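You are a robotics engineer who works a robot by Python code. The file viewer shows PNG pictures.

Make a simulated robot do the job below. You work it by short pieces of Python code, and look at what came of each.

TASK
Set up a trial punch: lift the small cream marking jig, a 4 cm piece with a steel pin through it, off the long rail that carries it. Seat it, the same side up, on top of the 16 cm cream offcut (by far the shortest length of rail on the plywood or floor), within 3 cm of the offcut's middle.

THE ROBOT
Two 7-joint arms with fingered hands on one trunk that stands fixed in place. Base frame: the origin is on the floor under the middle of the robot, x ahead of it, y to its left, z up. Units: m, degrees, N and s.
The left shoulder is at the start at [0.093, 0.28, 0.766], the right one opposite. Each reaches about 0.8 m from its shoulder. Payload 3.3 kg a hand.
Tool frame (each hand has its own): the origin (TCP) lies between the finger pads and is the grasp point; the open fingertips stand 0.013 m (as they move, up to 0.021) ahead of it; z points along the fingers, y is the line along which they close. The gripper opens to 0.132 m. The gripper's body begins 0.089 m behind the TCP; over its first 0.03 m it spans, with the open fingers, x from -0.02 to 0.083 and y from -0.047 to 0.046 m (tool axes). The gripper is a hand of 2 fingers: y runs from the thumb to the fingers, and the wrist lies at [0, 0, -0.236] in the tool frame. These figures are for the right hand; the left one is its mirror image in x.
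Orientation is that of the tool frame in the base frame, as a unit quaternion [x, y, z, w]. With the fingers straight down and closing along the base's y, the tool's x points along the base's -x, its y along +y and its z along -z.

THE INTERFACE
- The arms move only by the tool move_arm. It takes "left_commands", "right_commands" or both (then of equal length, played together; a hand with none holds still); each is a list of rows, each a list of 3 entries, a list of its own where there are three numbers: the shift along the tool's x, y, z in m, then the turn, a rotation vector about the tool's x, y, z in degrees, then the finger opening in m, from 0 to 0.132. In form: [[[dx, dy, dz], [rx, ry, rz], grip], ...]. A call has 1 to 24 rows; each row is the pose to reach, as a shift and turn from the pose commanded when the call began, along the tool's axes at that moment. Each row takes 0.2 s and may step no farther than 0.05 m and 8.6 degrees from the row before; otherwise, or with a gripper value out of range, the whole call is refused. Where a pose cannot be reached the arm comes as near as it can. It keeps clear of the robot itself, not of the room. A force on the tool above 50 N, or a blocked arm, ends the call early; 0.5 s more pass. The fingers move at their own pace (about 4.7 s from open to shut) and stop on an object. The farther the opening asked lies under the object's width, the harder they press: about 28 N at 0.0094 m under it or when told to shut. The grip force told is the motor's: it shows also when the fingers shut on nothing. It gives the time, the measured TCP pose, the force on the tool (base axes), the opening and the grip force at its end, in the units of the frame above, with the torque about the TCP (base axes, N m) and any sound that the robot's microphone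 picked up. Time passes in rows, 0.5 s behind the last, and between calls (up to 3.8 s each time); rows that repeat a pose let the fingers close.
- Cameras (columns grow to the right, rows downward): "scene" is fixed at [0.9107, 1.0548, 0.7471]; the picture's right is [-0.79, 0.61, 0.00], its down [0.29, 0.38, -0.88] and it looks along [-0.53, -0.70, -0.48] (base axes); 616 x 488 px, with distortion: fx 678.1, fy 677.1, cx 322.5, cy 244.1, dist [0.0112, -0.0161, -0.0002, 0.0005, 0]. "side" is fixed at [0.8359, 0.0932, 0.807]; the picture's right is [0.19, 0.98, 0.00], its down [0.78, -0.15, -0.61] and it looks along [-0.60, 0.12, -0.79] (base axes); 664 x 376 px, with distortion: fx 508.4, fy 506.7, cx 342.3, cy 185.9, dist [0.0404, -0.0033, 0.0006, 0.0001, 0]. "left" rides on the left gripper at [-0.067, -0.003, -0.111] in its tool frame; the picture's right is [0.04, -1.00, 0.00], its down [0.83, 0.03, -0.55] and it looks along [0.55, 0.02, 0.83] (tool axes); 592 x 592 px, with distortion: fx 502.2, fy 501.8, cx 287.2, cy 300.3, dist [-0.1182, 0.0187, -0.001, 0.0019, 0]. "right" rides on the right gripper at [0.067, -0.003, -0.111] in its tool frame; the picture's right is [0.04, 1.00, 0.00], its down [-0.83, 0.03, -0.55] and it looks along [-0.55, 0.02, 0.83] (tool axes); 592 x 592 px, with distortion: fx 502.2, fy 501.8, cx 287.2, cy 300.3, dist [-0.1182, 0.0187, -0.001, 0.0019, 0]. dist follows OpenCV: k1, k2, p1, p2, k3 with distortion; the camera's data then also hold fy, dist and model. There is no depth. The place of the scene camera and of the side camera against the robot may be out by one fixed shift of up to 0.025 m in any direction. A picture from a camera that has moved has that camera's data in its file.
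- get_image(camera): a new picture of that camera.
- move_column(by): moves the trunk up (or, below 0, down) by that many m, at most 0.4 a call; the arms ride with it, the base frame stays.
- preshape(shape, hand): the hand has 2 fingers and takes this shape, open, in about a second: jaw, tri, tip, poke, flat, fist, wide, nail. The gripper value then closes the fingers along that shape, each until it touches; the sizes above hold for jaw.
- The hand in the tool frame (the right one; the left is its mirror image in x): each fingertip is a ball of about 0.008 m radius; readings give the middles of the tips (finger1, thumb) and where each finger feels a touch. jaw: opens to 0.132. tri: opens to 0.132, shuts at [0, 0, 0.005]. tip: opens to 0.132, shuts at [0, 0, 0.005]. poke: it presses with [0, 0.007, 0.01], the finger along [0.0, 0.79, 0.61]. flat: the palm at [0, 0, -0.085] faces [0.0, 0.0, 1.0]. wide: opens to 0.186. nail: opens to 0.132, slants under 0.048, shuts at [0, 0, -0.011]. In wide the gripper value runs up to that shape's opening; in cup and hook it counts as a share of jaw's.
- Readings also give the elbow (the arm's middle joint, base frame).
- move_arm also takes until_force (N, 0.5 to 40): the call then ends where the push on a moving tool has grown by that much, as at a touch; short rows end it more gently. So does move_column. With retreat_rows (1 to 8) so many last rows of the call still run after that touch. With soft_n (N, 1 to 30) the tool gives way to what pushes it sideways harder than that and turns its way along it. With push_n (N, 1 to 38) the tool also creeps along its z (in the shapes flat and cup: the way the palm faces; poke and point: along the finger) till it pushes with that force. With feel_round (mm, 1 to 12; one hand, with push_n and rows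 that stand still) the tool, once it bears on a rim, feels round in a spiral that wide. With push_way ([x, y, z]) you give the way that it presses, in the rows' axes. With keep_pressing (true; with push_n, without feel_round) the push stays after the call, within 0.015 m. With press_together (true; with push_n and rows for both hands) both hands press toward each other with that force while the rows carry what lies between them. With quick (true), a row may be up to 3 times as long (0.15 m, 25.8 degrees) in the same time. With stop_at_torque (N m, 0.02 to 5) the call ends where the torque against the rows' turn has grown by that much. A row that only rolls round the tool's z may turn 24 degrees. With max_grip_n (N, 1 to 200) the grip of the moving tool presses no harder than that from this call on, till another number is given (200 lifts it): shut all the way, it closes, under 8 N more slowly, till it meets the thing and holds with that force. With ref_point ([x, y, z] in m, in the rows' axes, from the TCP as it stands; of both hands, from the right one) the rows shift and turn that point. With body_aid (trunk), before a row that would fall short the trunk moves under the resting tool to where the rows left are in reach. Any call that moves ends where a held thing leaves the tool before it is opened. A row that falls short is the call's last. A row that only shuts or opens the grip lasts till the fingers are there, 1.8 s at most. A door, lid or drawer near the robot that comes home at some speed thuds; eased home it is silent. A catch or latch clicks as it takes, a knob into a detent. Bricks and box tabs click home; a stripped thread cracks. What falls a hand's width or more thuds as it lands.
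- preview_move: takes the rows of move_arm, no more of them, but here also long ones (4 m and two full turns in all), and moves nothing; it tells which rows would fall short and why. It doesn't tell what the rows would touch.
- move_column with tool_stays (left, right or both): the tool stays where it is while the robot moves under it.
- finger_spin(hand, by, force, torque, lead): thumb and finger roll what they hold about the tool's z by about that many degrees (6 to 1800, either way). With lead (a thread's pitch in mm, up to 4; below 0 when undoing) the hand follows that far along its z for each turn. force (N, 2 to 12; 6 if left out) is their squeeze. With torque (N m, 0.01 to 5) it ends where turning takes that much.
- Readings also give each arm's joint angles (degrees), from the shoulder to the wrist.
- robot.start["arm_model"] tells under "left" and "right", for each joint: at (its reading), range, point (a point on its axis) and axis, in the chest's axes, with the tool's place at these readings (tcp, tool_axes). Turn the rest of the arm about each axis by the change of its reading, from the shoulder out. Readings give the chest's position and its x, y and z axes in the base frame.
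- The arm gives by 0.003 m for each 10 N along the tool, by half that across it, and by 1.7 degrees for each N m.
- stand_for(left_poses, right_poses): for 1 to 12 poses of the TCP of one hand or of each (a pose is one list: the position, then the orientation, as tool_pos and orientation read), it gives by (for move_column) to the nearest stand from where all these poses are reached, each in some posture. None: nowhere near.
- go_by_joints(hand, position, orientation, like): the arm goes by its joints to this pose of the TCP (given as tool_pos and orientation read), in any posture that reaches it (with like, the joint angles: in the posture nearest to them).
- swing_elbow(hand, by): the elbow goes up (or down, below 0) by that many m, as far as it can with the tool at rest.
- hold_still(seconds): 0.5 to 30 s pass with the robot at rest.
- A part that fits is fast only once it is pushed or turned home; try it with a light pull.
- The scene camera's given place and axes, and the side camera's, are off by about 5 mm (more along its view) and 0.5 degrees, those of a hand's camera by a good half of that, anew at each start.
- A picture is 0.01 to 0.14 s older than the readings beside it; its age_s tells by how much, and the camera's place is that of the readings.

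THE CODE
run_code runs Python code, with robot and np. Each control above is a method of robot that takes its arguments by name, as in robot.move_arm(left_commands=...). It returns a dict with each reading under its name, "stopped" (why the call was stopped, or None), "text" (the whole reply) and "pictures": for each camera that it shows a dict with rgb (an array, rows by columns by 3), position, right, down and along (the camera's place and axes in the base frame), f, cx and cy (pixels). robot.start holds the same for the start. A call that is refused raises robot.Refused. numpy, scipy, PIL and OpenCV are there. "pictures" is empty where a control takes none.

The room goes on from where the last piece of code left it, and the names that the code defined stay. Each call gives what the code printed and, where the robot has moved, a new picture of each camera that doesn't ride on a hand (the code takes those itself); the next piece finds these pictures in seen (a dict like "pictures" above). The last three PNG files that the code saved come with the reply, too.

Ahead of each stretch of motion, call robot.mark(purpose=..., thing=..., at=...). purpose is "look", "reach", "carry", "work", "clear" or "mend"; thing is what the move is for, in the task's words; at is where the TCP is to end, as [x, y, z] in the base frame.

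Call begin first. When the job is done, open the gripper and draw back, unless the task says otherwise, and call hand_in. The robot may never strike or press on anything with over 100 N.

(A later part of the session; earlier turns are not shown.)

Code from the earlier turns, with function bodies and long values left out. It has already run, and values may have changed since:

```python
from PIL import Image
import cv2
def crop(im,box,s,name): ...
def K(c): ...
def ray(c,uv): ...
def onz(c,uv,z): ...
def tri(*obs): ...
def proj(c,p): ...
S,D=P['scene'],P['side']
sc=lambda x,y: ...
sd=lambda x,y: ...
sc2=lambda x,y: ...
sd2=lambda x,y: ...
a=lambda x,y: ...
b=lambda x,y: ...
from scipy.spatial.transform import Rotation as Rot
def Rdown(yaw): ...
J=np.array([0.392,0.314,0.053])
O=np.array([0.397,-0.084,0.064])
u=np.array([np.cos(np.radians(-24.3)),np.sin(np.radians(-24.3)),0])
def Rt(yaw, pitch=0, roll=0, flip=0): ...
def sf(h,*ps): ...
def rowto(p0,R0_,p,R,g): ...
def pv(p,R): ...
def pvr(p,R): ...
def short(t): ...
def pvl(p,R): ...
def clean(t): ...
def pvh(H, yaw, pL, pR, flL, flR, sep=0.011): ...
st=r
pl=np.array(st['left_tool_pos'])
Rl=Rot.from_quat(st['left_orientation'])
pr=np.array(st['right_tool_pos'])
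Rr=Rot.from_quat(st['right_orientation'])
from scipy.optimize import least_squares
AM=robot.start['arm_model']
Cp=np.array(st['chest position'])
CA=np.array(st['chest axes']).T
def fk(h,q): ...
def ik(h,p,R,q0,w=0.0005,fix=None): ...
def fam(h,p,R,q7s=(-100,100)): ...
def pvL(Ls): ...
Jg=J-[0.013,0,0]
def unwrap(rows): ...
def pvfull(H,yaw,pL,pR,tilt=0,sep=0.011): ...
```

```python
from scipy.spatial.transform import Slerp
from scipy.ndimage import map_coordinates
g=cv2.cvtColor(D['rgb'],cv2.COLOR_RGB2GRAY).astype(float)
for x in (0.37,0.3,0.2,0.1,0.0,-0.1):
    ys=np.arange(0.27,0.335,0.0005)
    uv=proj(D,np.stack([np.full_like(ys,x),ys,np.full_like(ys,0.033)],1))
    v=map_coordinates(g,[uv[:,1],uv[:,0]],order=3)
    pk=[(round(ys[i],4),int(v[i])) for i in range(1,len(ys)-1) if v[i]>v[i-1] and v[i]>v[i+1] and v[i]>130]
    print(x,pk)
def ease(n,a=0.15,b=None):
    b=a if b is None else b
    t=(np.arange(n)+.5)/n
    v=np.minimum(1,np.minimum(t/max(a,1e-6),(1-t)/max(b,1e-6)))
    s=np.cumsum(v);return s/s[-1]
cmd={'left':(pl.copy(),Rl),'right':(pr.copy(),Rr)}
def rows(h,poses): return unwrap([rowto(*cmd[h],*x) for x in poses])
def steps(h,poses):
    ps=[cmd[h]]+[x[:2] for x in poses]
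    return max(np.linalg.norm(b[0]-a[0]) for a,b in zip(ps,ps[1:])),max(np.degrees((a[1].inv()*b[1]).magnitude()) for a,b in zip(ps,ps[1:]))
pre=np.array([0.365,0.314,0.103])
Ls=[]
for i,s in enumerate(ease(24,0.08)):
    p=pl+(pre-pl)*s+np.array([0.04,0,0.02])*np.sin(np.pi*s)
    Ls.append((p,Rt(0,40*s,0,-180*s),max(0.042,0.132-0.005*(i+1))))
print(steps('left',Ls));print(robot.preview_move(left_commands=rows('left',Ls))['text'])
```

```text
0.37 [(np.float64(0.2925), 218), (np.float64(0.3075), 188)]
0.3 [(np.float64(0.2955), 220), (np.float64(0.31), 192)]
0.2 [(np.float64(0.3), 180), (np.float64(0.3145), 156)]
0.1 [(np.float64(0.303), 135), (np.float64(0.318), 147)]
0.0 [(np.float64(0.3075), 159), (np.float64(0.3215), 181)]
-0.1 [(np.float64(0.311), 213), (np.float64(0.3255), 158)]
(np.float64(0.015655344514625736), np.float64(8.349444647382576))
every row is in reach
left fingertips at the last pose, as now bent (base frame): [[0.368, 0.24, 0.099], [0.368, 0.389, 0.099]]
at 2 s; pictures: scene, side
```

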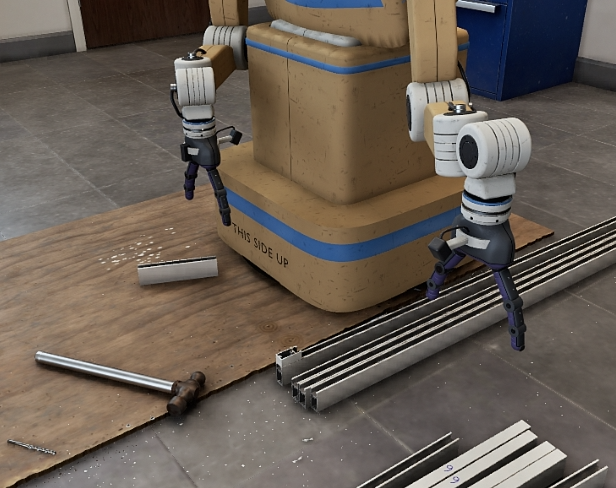

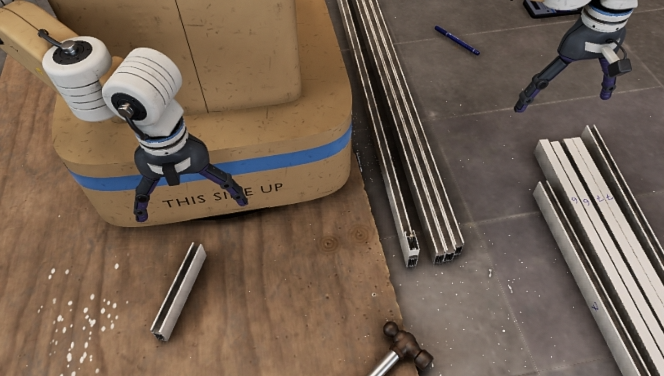

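```python
def go(left=None,right=None,check=True,**kw):
    global st
    a={}
    if left: a['left_commands']=rows('left',left)
    if right: a['right_commands']=rows('right',right)
    if check:
        t=robot.preview_move(**a)['text']
        if 'every row' not in t: print('NOT RUN',t); return None
    r=robot.move_arm(**a,**kw); st=r
    for h,ps in (('left',left),('right',right)):
        if ps:
            m=(np.array(r[h+'_tool_pos']),Rot.from_quat(r[h+'_orientation']))
            print(h,'err',(m[0]-ps[-1][0]).round(4),(m[1]*ps[-1][1].inv()).as_rotvec(degrees=True).round(2))
            cmd[h]=(np.array(ps[-1][0]),ps[-1][1]) if not r['stopped'] and np.linalg.norm(m[0]-ps[-1][0])<0.004 else m
    print(r['stopped']);print(r['text'])
    return r
Ls=[]
for i,s in enumerate(ease(24,0.07)):
    p=pl+(pre-pl)*s+np.array([0.04,0,0.02])*np.sin(np.pi*s)
    Ls.append((p,Rt(-2.2*s,40*s,0,-180*s),max(0.042,0.132-0.005*(i+1))))
print(steps('left',Ls))
robot.mark(purpose='reach',thing='small cream marking jig',at=pre.tolist())
r=go(left=Ls)
L1=robot.get_image(camera='left')['pictures']['left'];Image.fromarray(L1['rgb']).save('c.png')
```

```text
(np.float64(0.015435549010393543), np.float64(8.334283436312818))
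left err [ 0.0007 -0.0004  0.0014] [-0.3   0.13  0.02]
None
time_s: 8.4
left_tool_pos: [0.3657, 0.3136, 0.1044]
left_orientation: [0.94, -0.017, 0.341, 0.009]
left_contact_force: [0.0, 0.4, -0.3]
left_ft_torque: [0.0, -0.01, 0.01]
left_width: 0.0423
left_grasp_force: 0.0
left_shape: jaw
left_fingertips: [[-0.0004, 0.0292, 0.0051], [-0.0001, -0.0301, 0.0049]]
left_joint angles: [-2.2, -1.6, 12.7, 88.3, -13.5, -20.6, -93.0]
left_elbow: [-0.0016, 0.2773, 0.442]
right_tool_pos: [0.3439, -0.0334, 0.1807]
right_orientation: [0.0, 1.0, -0.001, 0.0]
right_contact_force: [-0.6, -0.2, -0.6]
right_ft_torque: [0.0, 0.04, -0.01]
right_width: 0.132
right_grasp_force: 0.1
right_shape: jaw
right_fingertips: [[-0.0001, 0.074, 0.0051], [0.0, -0.0744, 0.0053]]
right_joint angles: [31.4, -7.1, -39.7, 84.7, -24.3, -94.1, -25.6]
right_elbow: [0.1593, -0.2236, 0.4276]
left joints allow a turn about the tool's z of: [180.0, -10.0]
trunk travel left (down, up): [-0.001, 0.76]
chest position: [0.093, 0.0008, 0.7207]
chest axes: [[0.9023, -0.0003, -0.4312], [0.0, 1.0, -0.0008], [0.4312, 0.0007, 0.9023]]
at 8 s; pictures: scene, side, c.png
```

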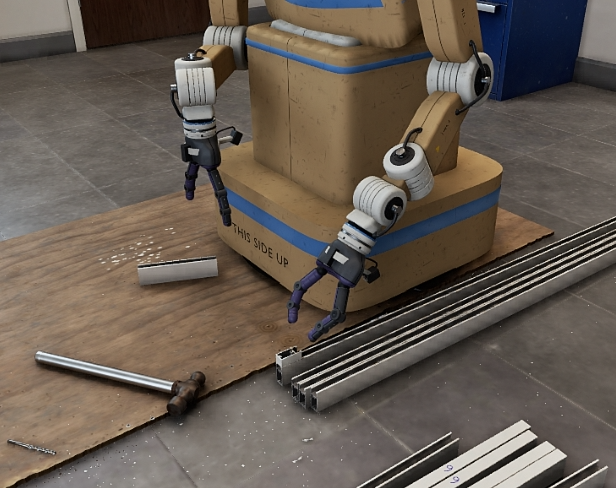

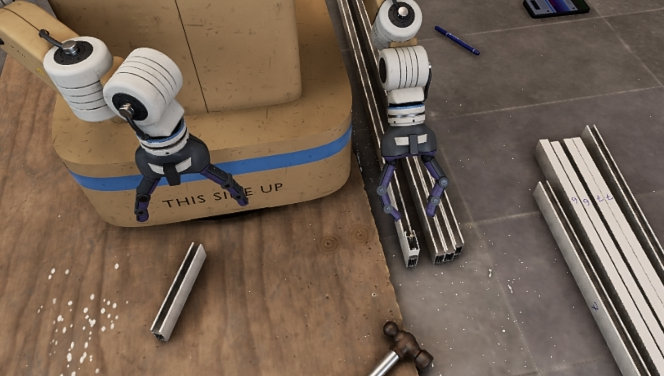

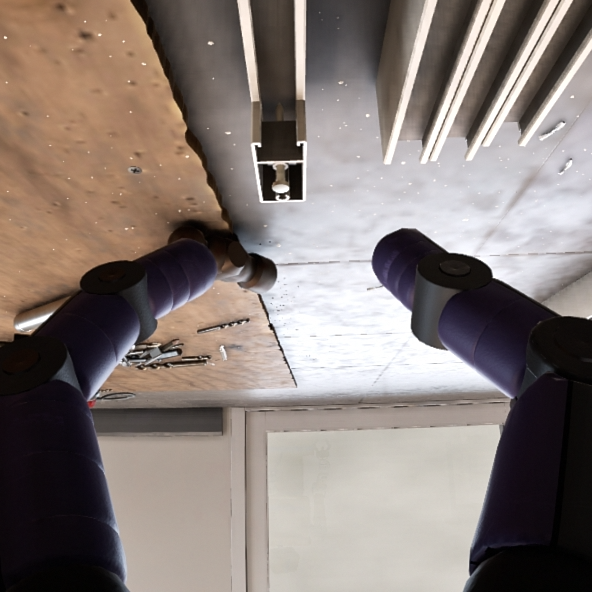

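```python
crop(L1['rgb'],(220,85,340,215),8,'a.png')
S1,D1=seen['scene'],seen['side']
crop(S1['rgb'],(260,270,370,400),7,'b.png')
crop(D1['rgb'],(360,160,470,280),8,'c.png')
```

```text
at 8 s; pictures: a.png, b.png, c.png
```

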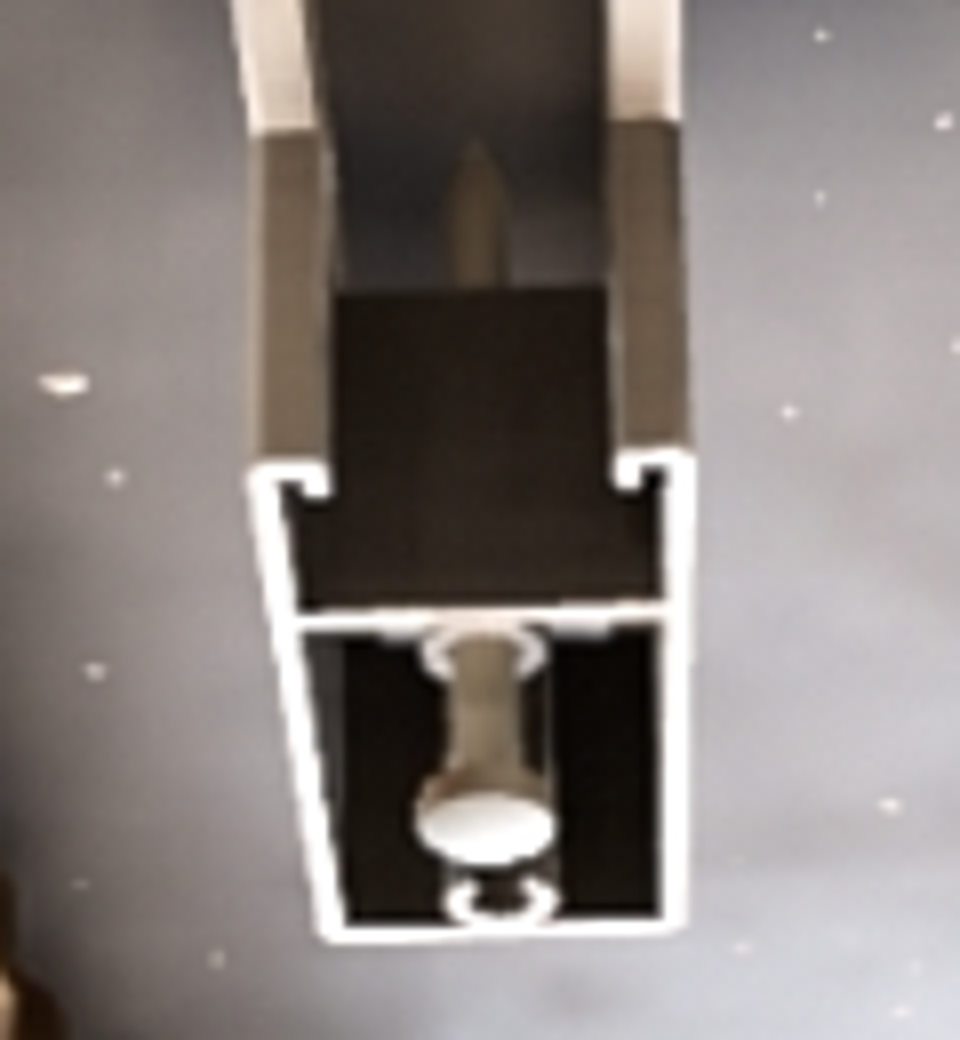

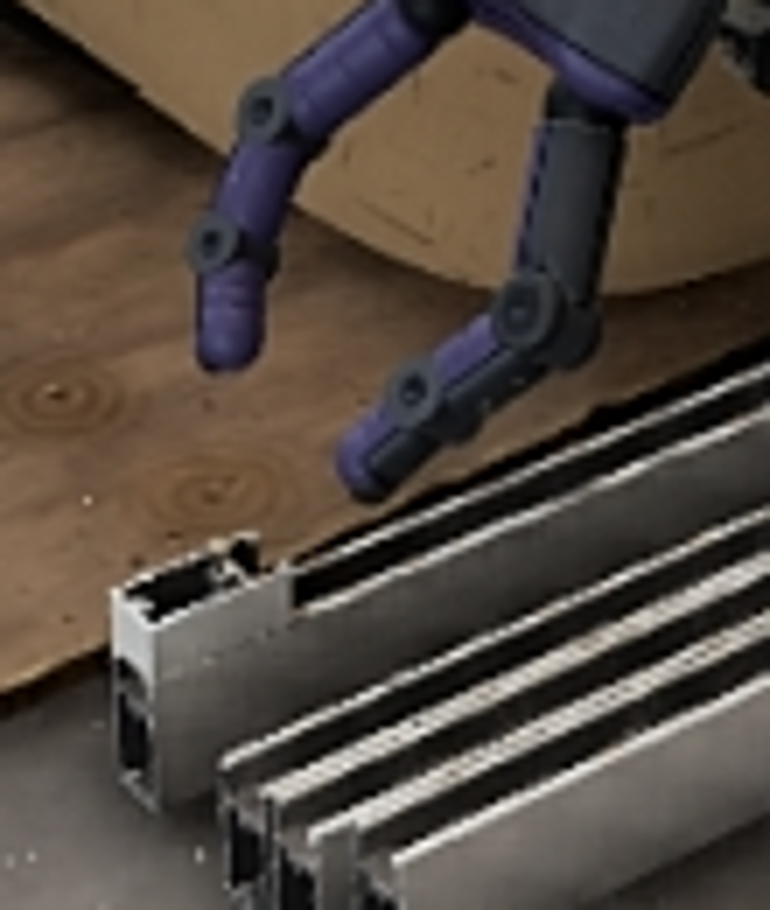

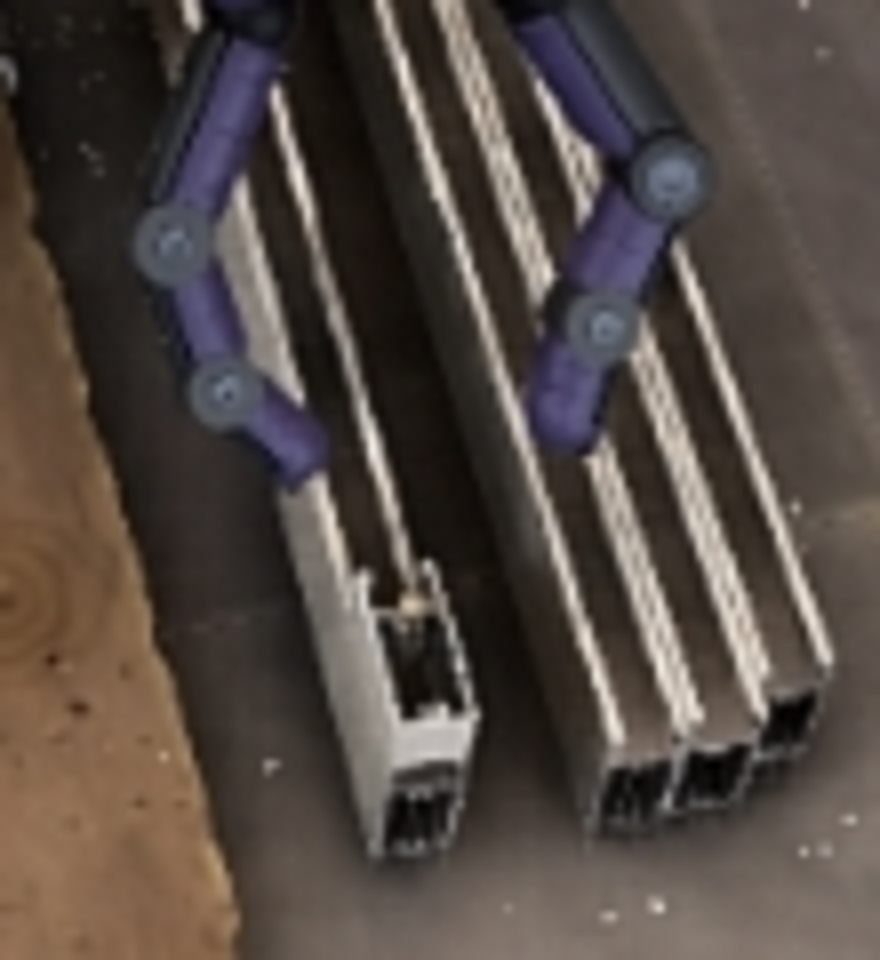

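```python
a=lambda x,y:(220+x/8-.5,85+y/8-.5)
c4=[a(250,465),a(695,450),a(322,943),a(686,930)]
for z in (0.054,0.056,0.058,0.060):
    p=np.array([onz(L1,v,z) for v in c4]);d=(p[2]+p[3]-p[0]-p[1])/2
    print(z,p.mean(0).round(4),'w',np.linalg.norm(p[0]-p[1]).round(4),np.linalg.norm(p[2]-p[3]).round(4),'l',np.linalg.norm(d).round(4),'yaw',np.degrees(np.arctan2(d[1],d[0])).round(2),'rear',p[:2].mean(0).round(4))
print('rear bottom',[onz(L1,v,0.040).round(4) for v in (a(253,134),a(682,120))])
b=lambda x,y:(260+x/7-.5,270+y/7-.5); c=lambda x,y:(360+x/8-.5,160+y/8-.5)
t=np.array(st['left_tool_pos'])+Rot.from_quat(st['left_orientation']).apply(st['left_fingertips'])
m=[tri((S1,b(227,342)),(D1,c(296,456))),tri((S1,b(367,468)),(D1,c(563,420)))]
print(t.round(4),m,[(t[i]-m[i][0]).round(4) for i in (0,1)])
print('tips in hand cam',proj(L1,t))
```

```text
0.054 [0.3988 0.31   0.054 ] w 0.0174 0.0177 l 0.0401 yaw -2.53 rear [0.3788 0.3109 0.054 ]
0.056 [0.3954 0.3103 0.056 ] w 0.017 0.0173 l 0.0392 yaw -2.53 rear [0.3758 0.3111 0.056 ]
0.058 [0.3921 0.3105 0.058 ] w 0.0167 0.0169 l 0.0383 yaw -2.53 rear [0.3729 0.3113 0.058 ]
0.06 [0.3887 0.3107 0.06  ] w 0.0163 0.0165 l 0.0375 yaw -2.53 rear [0.37   0.3115 0.06  ]
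rear bottom [array([0.376 , 0.3026, 0.04  ]), array([0.3769, 0.3196, 0.04  ])]
[[0.3675 0.2843 0.1004]
 [0.3699 0.3435 0.1004]] [(array([0.3809, 0.275 , 0.0943]), [0.0014, 0.0014]), (array([0.382 , 0.3335, 0.0921]), [0.0008, 0.0008])] [array([-0.0134,  0.0093,  0.0061]), array([-0.0121,  0.01  ,  0.0083])]
tips in hand cam [[178.33227557 272.88880241]
 [401.85457811 266.32099499]]
at 8 s; pictures: none, as the robot has not moved
```

```python
def line(h,p,R,g0,g1,n,a=0.3,b=None,start=None):
    p0,R0_=start or cmd[h]; sl=Slerp([0,1],Rot.concatenate([R0_,R]))
    return [(p0+(np.array(p)-p0)*s,sl(min(s,1)),g0+(g1-g0)*(i+1)/n) for i,s in enumerate(ease(n,a,b))]
RP=Rt(-2.4,40,0,180)
gp=np.array([0.3800,0.3094,0.0526])
robot.mark(purpose='reach',thing='small cream marking jig',at=gp.tolist())
r=go(left=line('left',gp,RP,0.042,0.030,6))
L2=robot.get_image(camera='left')['pictures']['left'];crop(L2['rgb'],(170,170,420,370),4,'a.png')
S2=robot.get_image(camera='scene')['pictures']['scene'];D2=robot.get_image(camera='side')['pictures']['side']
crop(S2['rgb'],(255,300,365,410),8,'b.png')
crop(D2['rgb'],(360,180,470,280),8,'c.png')
```

```text
left err [0.0008 0.0008 0.0008] [-0.3   0.13  0.22]
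None
time_s: 10.1
left_tool_pos: [0.3808, 0.3102, 0.0534]
left_orientation: [0.94, -0.017, 0.341, 0.009]
left_contact_force: [0.7, 0.3, 0.1]
left_ft_torque: [0.02, 0.01, 0.03]
left_width: 0.0285
left_grasp_force: 0.0
left_shape: jaw
left_fingertips: [[0.0002, 0.0231, 0.0058], [-0.0004, -0.0235, 0.0052]]
left_joint angles: [6.7, -0.3, 10.9, 69.1, -10.9, -10.8, -95.4]
left_elbow: [0.0398, 0.2842, 0.4253]
right_tool_pos: [0.3439, -0.0335, 0.1806]
right_orientation: [0.0, 1.0, -0.001, 0.0]
right_contact_force: [0.1, -0.4, 0.3]
right_ft_torque: [0.01, -0.06, 0.03]
right_width: 0.132
right_grasp_force: 0.0
right_shape: jaw
right_fingertips: [[-0.0001, 0.074, 0.0051], [0.0, -0.0744, 0.0053]]
right_joint angles: [31.4, -7.1, -39.7, 84.7, -24.3, -94.1, -25.6]
right_elbow: [0.1593, -0.2236, 0.4276]
left joints allow a turn about the tool's z of: [190.0, -20.0]
trunk travel left (down, up): [-0.001, 0.76]
chest position: [0.0931, 0.0008, 0.7207]
chest axes: [[0.9022, -0.0003, -0.4313], [0.0, 1.0, -0.0008], [0.4313, 0.0007, 0.9022]]
at 10 s; pictures: scene, side, a.png, b.png, c.png
```

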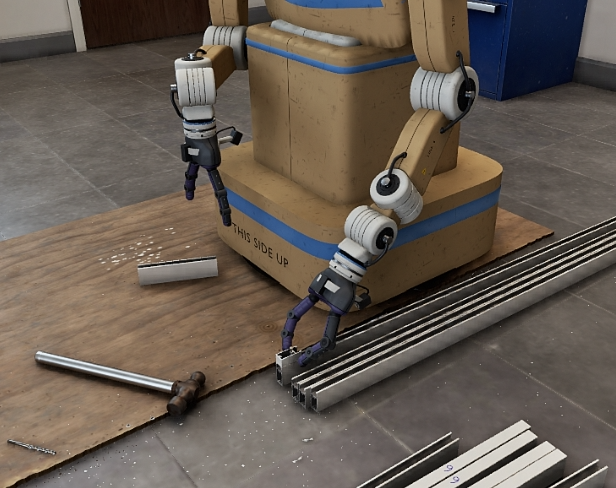

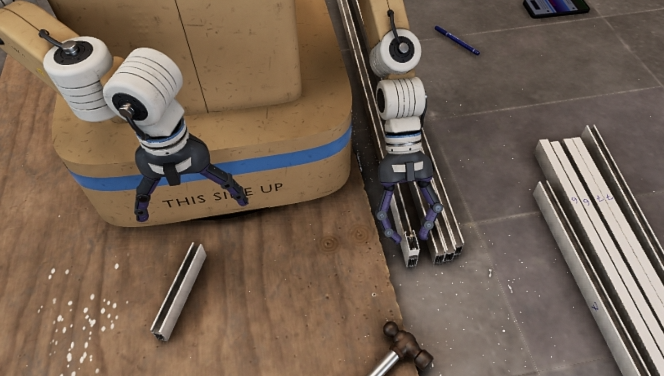

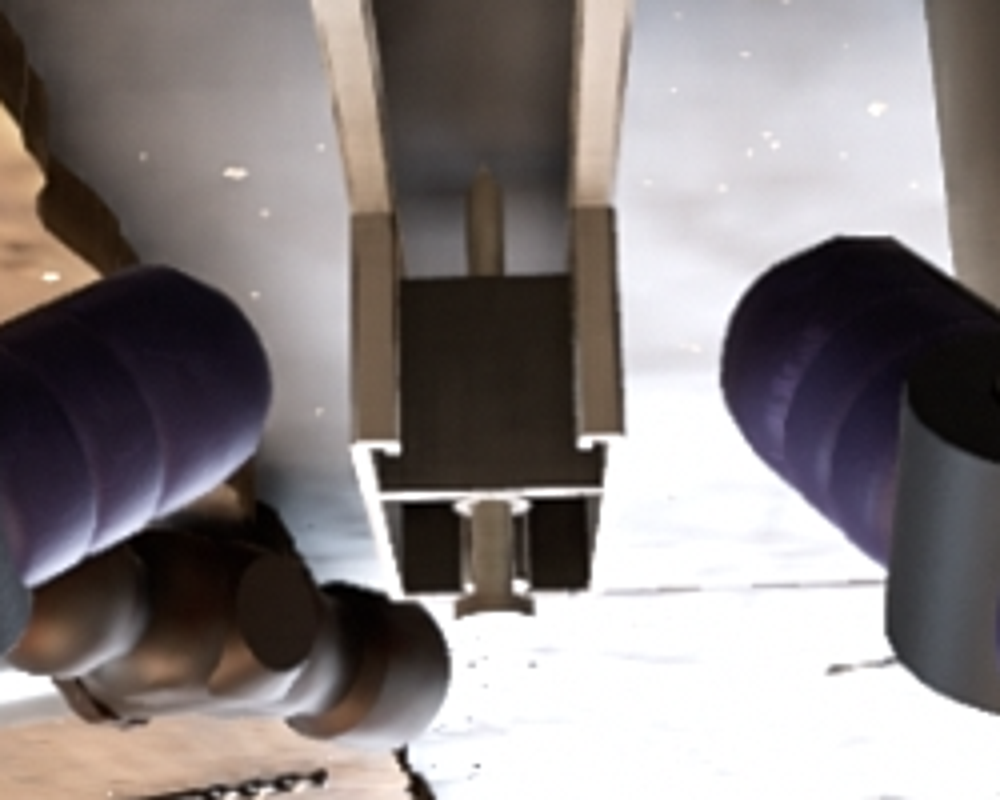

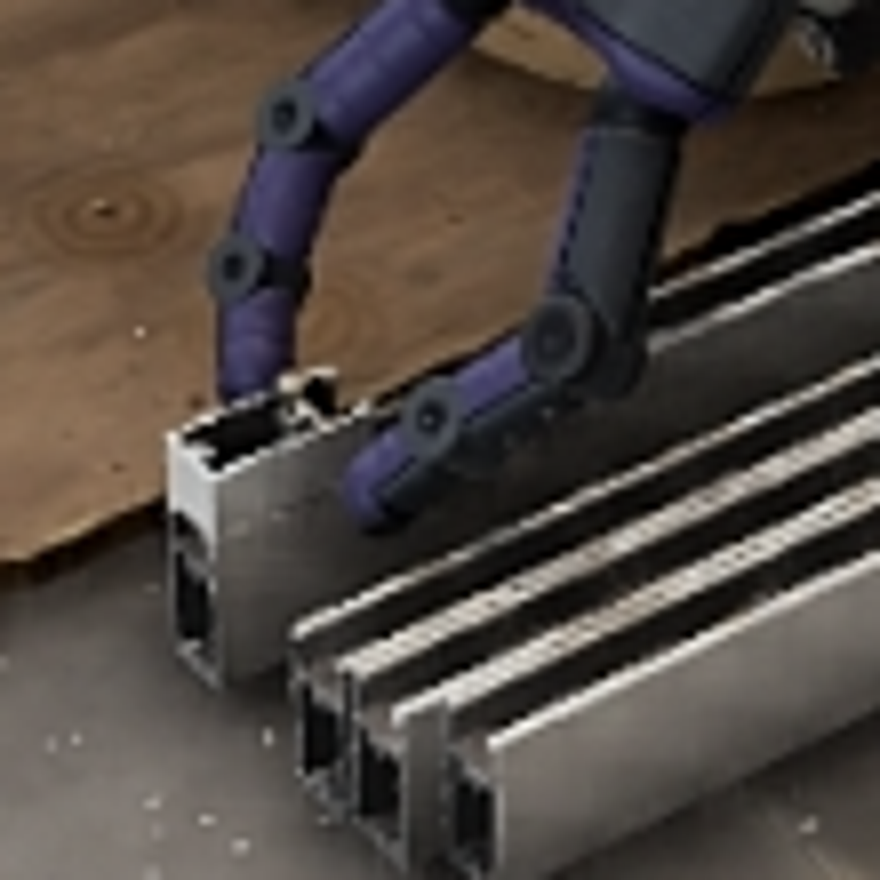

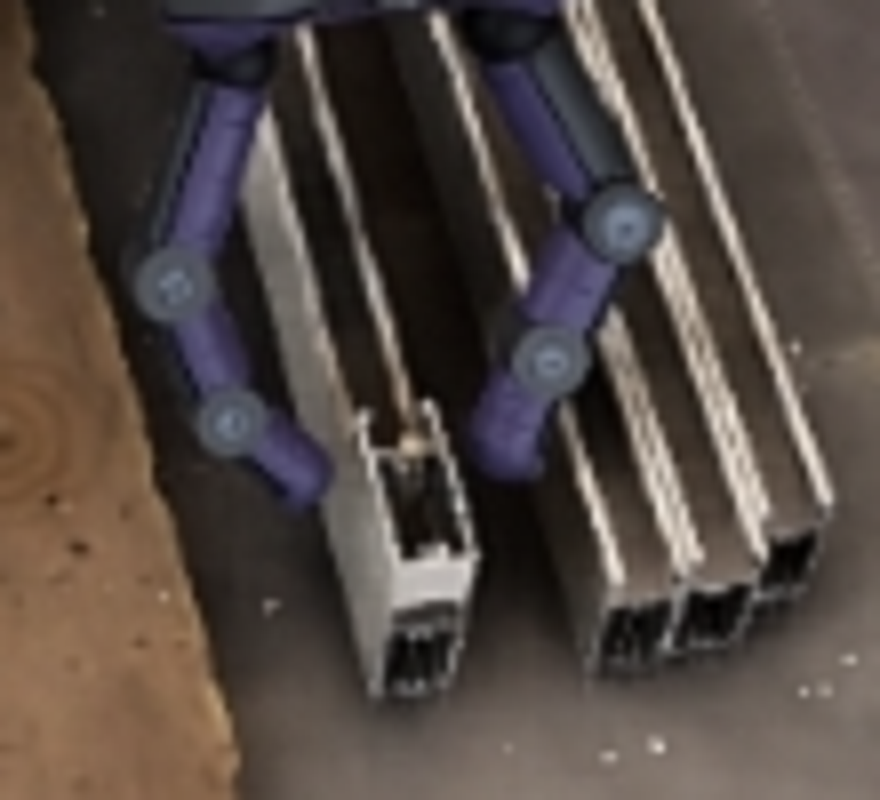

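```python
a2=lambda x,y:(170+x/4-.5,170+y/4-.5)
for n,v1,v2 in [('rear top -y',a(250,465),a2(353,441)),('rear top +y',a(695,450),a2(624,433)),('rear bot -y',a(253,134),a2(351,213)),('rear bot +y',a(682,120),a2(613,206)),('front top -y',a(322,943),a2(395,596)),('front top +y',a(686,930),a2(600,592)),('pin tip',a(477,138),a2(484,163))]:
    print(n,tri((L1,v1),(L2,v2)))
gp2=gp+[0,-0.0006,0]
robot.mark(purpose='reach',thing='small cream marking jig',at=gp2.tolist())
r=go(left=[(gp2,RP,0.024),(gp2,RP,0.0)],max_grip_n=14)
L3=robot.get_image(camera='left')['pictures']['left'];crop(L3['rgb'],(170,170,420,370),4,'a.png')
```

```text
rear top -y (array([0.3803, 0.3023, 0.0527]), [0.0004, 0.0004])
rear top +y (array([0.381 , 0.3199, 0.0527]), [0.0003, 0.0003])
rear bot -y (array([0.3805, 0.3023, 0.0365]), [0.0003, 0.0003])
rear bot +y (array([0.381 , 0.3199, 0.0367]), [0.0003, 0.0003])
front top -y (array([0.4212, 0.3006, 0.0526]), [0.0006, 0.0006])
front top +y (array([0.4212, 0.3182, 0.0529]), [0.0002, 0.0002])
pin tip (array([0.3944, 0.3106, 0.0263]), [0.0004, 0.0004])
left err [0.0002 0.0006 0.0008] [-0.29  0.02 -0.14]
None
time_s: 11.4
left_tool_pos: [0.3802, 0.3094, 0.0534]
left_orientation: [0.94, -0.02, 0.342, 0.01]
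left_contact_force: [-0.5, 0.4, 0.4]
left_ft_torque: [0.01, 0.02, 0.02]
left_width: 0.0134
left_grasp_force: 14.3
left_shape: jaw
left_fingertips: [[0.0001, 0.0144, 0.0054], [0.0004, -0.0141, 0.0044]]
left_touch: [[-0.0007, 0.0084, 0.0056], [-0.0007, -0.0089, 0.0044]]
left_joint angles: [6.7, -0.1, 10.7, 69.2, -11.1, -10.9, -95.4]
left_elbow: [0.0418, 0.2867, 0.4246]
right_tool_pos: [0.3439, -0.0334, 0.1806]
right_orientation: [0.0, 1.0, -0.001, 0.0]
right_contact_force: [0.1, -0.6, -0.1]
right_ft_torque: [0.0, -0.01, -0.02]
right_width: 0.132
right_grasp_force: 0.0
right_shape: jaw
right_fingertips: [[-0.0001, 0.074, 0.0051], [0.0, -0.0744, 0.0053]]
right_joint angles: [31.4, -7.1, -39.7, 84.7, -24.3, -94.1, -25.6]
right_elbow: [0.1593, -0.2236, 0.4276]
left joints allow a turn about the tool's z of: [190.0, -20.0]
trunk travel left (down, up): [-0.001, 0.76]
chest position: [0.0931, 0.0008, 0.7207]
chest axes: [[0.9022, -0.0003, -0.4313], [0.0, 1.0, -0.0008], [0.4313, 0.0007, 0.9022]]
at 11 s; pictures: scene, side, a.png
```

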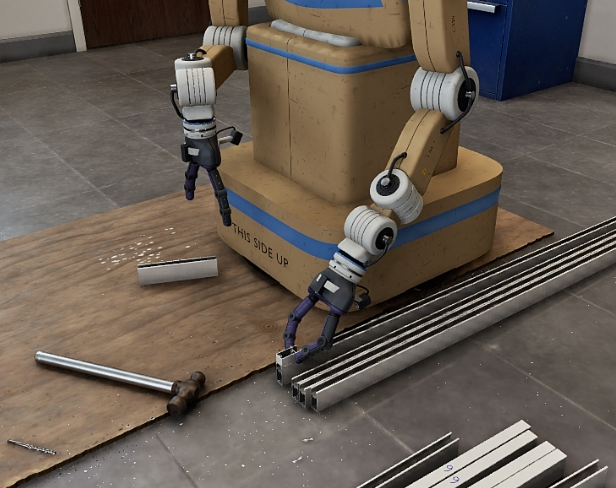

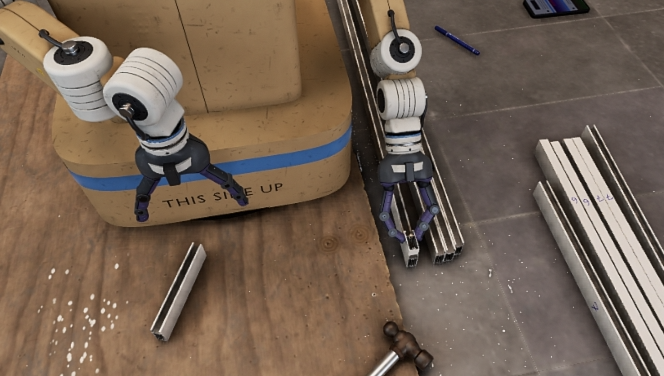

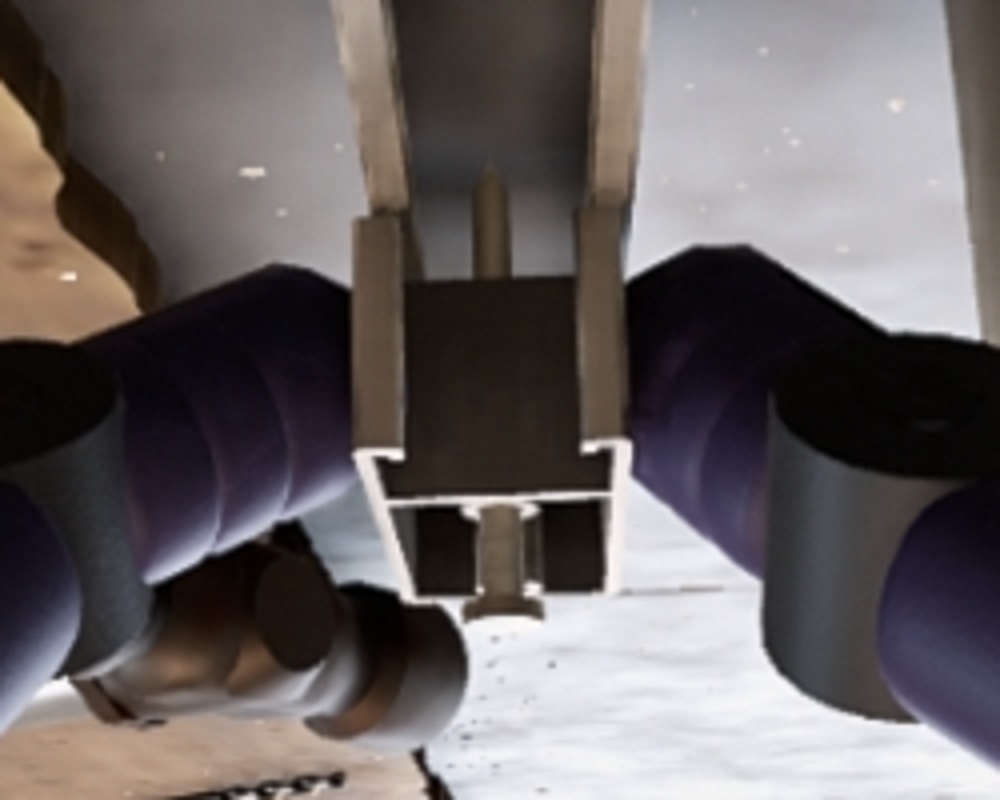

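```python
S3,D3=seen['scene'],seen['side']
crop(S3['rgb'],(265,330,325,390),15,'b.png')
crop(D3['rgb'],(380,212,440,272),15,'c.png')
# planning: lift and carry to the pass
def spline(h,way,n,g,a=0.2,b=None,ts=None):
    from scipy.interpolate import PchipInterpolator
    from scipy.spatial.transform import RotationSpline
    ps=np.array([cmd[h][0]]+[w[0] for w in way]);Rs=Rot.concatenate([cmd[h][1]]+[w[1] for w in way])
    f=PchipInterpolator(ts,ps);sl=Slerp(ts,Rs)
    return [(f(s),sl(min(s,1)),g(i) if callable(g) else g) for i,s in enumerate(ease(n,a,b))]
def plan(H,yaw,tilt,pR=10,n=24):
    H=np.array(H);ax=Rt(yaw,-tilt).apply([-1,0,0])
    RL=Rt(yaw,40-tilt,0,180);RR=Rt(yaw+180,pR+tilt)
    A=H-0.011*ax-RL.apply([0,0,0.005]);B=H+0.011*ax-RR.apply([0,0,0.005])
    pre=B-RR.apply([0,0,0.035])+0.025*ax
    p0=cmd['left'][0]
    Ls=spline('left',[(p0+[0,0,0.03],RP),((p0+A)/2+[0.02,0.0,0.04],Rt((yaw-2.4)/2,40-tilt/2,0,180)),(A,RL)],n,0.0,0.12,0.2,[0,0.17,0.585,1])
    Rs=line('right',pre,RR,0.132,0.036,n,0.15)
    return Ls,Rs,A,B,RL,RR
for H in ([0.45,0.04,0.18],[0.46,0.02,0.18],[0.47,0.0,0.18],[0.46,0.04,0.16]):
  for yaw in (-80,-90,-100):
    for tilt in (0,8):
        Ls,Rs,A,B,RL,RR=plan(H,yaw,tilt,n=20)
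        RO=Rt(-24.3,10)
        Ls+=[(A,RL,0),(A+[0,0.1,0.03],RL,0.04),(A+[0,0.22,0.03],RL,0.04),(A+[0,0.22,0.03],RL,0.04)]
        Rs+=[(B,RR,0.03),(B,RR,0.0),(O+[0,0,0.04],RO,0),(O-0.003*u,RO,0)]
        print(H,yaw,tilt,clean(robot.preview_move(left_commands=rows('left',Ls),right_commands=rows('right',Rs))['text']))
```

```text
[0.45, 0.04, 0.18] -80 0 every row is in reach
[0.45, 0.04, 0.18] -80 8 every row is in reach
[0.45, 0.04, 0.18] -90 0 every row is in reach
[0.45, 0.04, 0.18] -90 8 every row is in reach
[0.45, 0.04, 0.18] -100 0 every row is in reach
[0.45, 0.04, 0.18] -100 8 every row is in reach
[0.46, 0.02, 0.18] -80 0 every row is in reach
[0.46, 0.02, 0.18] -80 8 every row is in reach
[0.46, 0.02, 0.18] -90 0 every row is in reach
[0.46, 0.02, 0.18] -90 8 every row is in reach
[0.46, 0.02, 0.18] -100 0 every row is in reach
[0.46, 0.02, 0.18] -100 8 every row is in reach
[0.47, 0.0, 0.18] -80 0 every row is in reach
[0.47, 0.0, 0.18] -80 8 every row is in reach
[0.47, 0.0, 0.18] -90 0 every row is in reach
[0.47, 0.0, 0.18] -90 8 every row is in reach
[0.47, 0.0, 0.18] -100 0 every row is in reach
[0.47, 0.0, 0.18] -100 8 every row is in reach
[0.46, 0.04, 0.16] -80 0 right hand would fall short: row 21, 22, 23 (row 21: the arm would meet the robot's body; short by 0.014 m and 0.0 degrees; another posture of the arm reaches the last pose; )
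[0.46, 0.04, 0.16] -80 8 every row is in reach
[0.46, 0.04, 0.16] -90 0 right hand would fall short: row 21, 22 (row 21: the arm would meet the robot's body; short by 0.006 m and 0.0 degrees; another posture of the arm reaches the last pose; )
[0.46, 0.04, 0.16] -90 8 every row is in reach
[0.46, 0.04, 0.16] -100 0 every row is in reach
[0.46, 0.04, 0.16] -100 8 every row is in reach
at 11 s; pictures: scene, side, b.png, c.png
```

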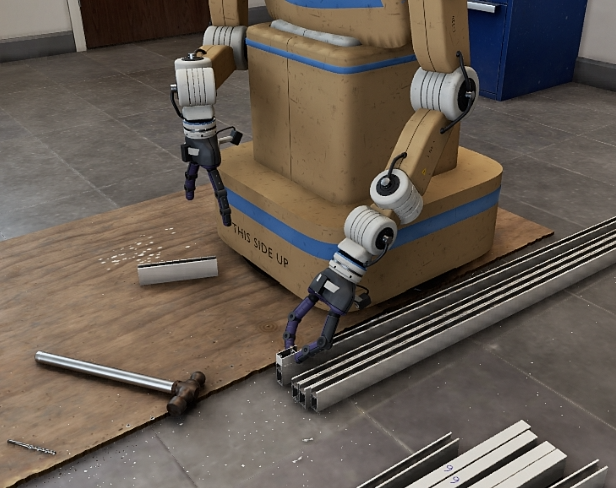

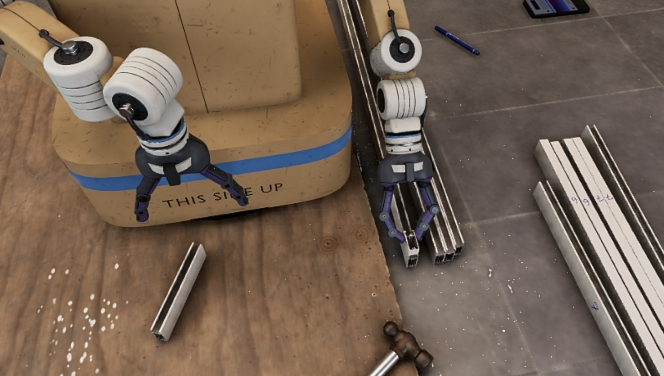

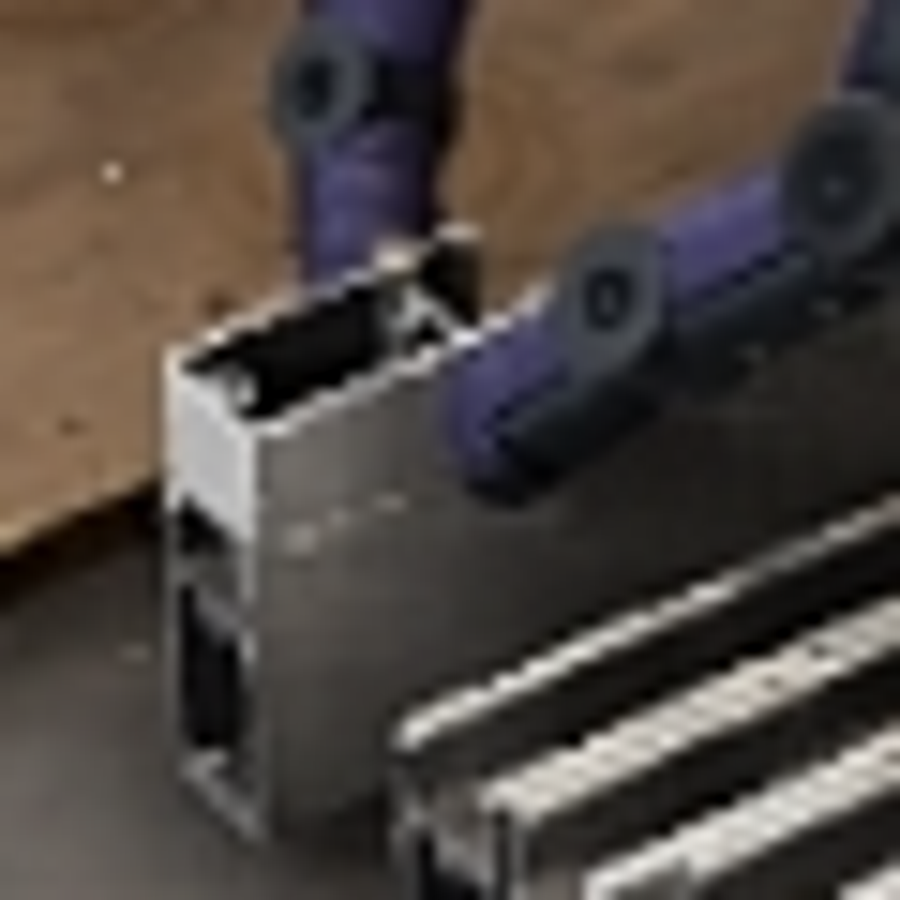

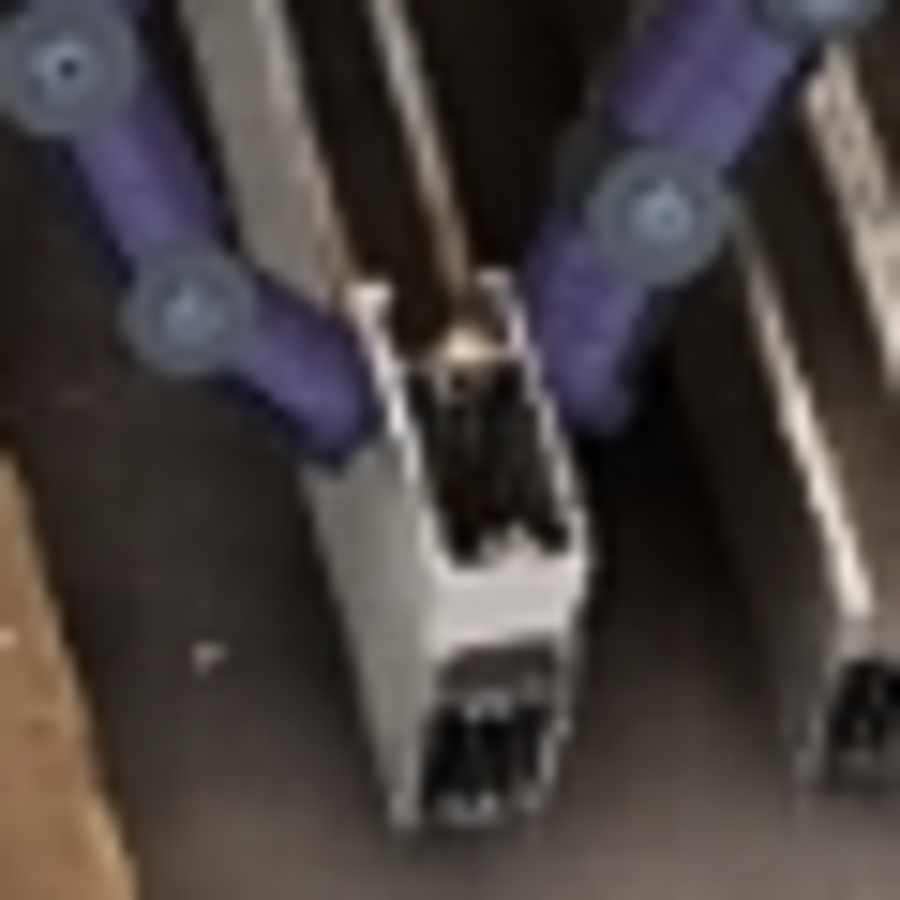

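```python
up=cmd['left'][0]+[0,0,0.035]
robot.mark(purpose='carry',thing='small cream marking jig',at=up.tolist())
r=go(left=line('left',up,RP,0,0,4,0.5,0.2))
L4=robot.get_image(camera='left')['pictures']['left'];crop(L4['rgb'],(170,120,420,370),4,'a.png')
S4=robot.get_image(camera='scene')['pictures']['scene'];crop(S4['rgb'],(255,295,355,395),9,'b.png')
```

```text
left err [ 0.     -0.0004  0.0004] [-0.29  0.02 -0.14]
None
time_s: 12.7
left_tool_pos: [0.38, 0.3084, 0.088]
left_orientation: [0.94, -0.02, 0.342, 0.01]
left_contact_force: [-0.7, 0.0, -0.1]
left_ft_torque: [-0.02, 0.01, 0.02]
left_width: 0.0133
left_grasp_force: 14.0
left_shape: jaw
left_fingertips: [[0.0001, 0.0144, 0.0054], [0.0004, -0.0141, 0.0044]]
left_touch: [[0.0002, 0.0091, 0.005], [-0.0003, -0.009, 0.0034]]
left_joint angles: [1.6, -0.6, 10.7, 82.4, -11.8, -18.9, -93.3]
left_elbow: [0.015, 0.2812, 0.4327]
right_tool_pos: [0.3439, -0.0334, 0.1806]
right_orientation: [0.0, 1.0, -0.001, 0.0]
right_contact_force: [0.6, -0.7, -0.9]
right_ft_torque: [0.02, 0.0, 0.0]
right_width: 0.132
right_grasp_force: 0.1
right_shape: jaw
right_fingertips: [[-0.0001, 0.074, 0.0051], [0.0, -0.0744, 0.0053]]
right_joint angles: [31.4, -7.1, -39.7, 84.7, -24.3, -94.1, -25.6]
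right_elbow: [0.1593, -0.2236, 0.4276]
left joints allow a turn about the tool's z of: [180.0, -10.0]
trunk travel left (down, up): [-0.001, 0.76]
chest position: [0.0931, 0.0008, 0.7207]
chest axes: [[0.9022, -0.0004, -0.4313], [0.0, 1.0, -0.0008], [0.4313, 0.0007, 0.9022]]
at 13 s; pictures: scene, side, a.png, b.png
```

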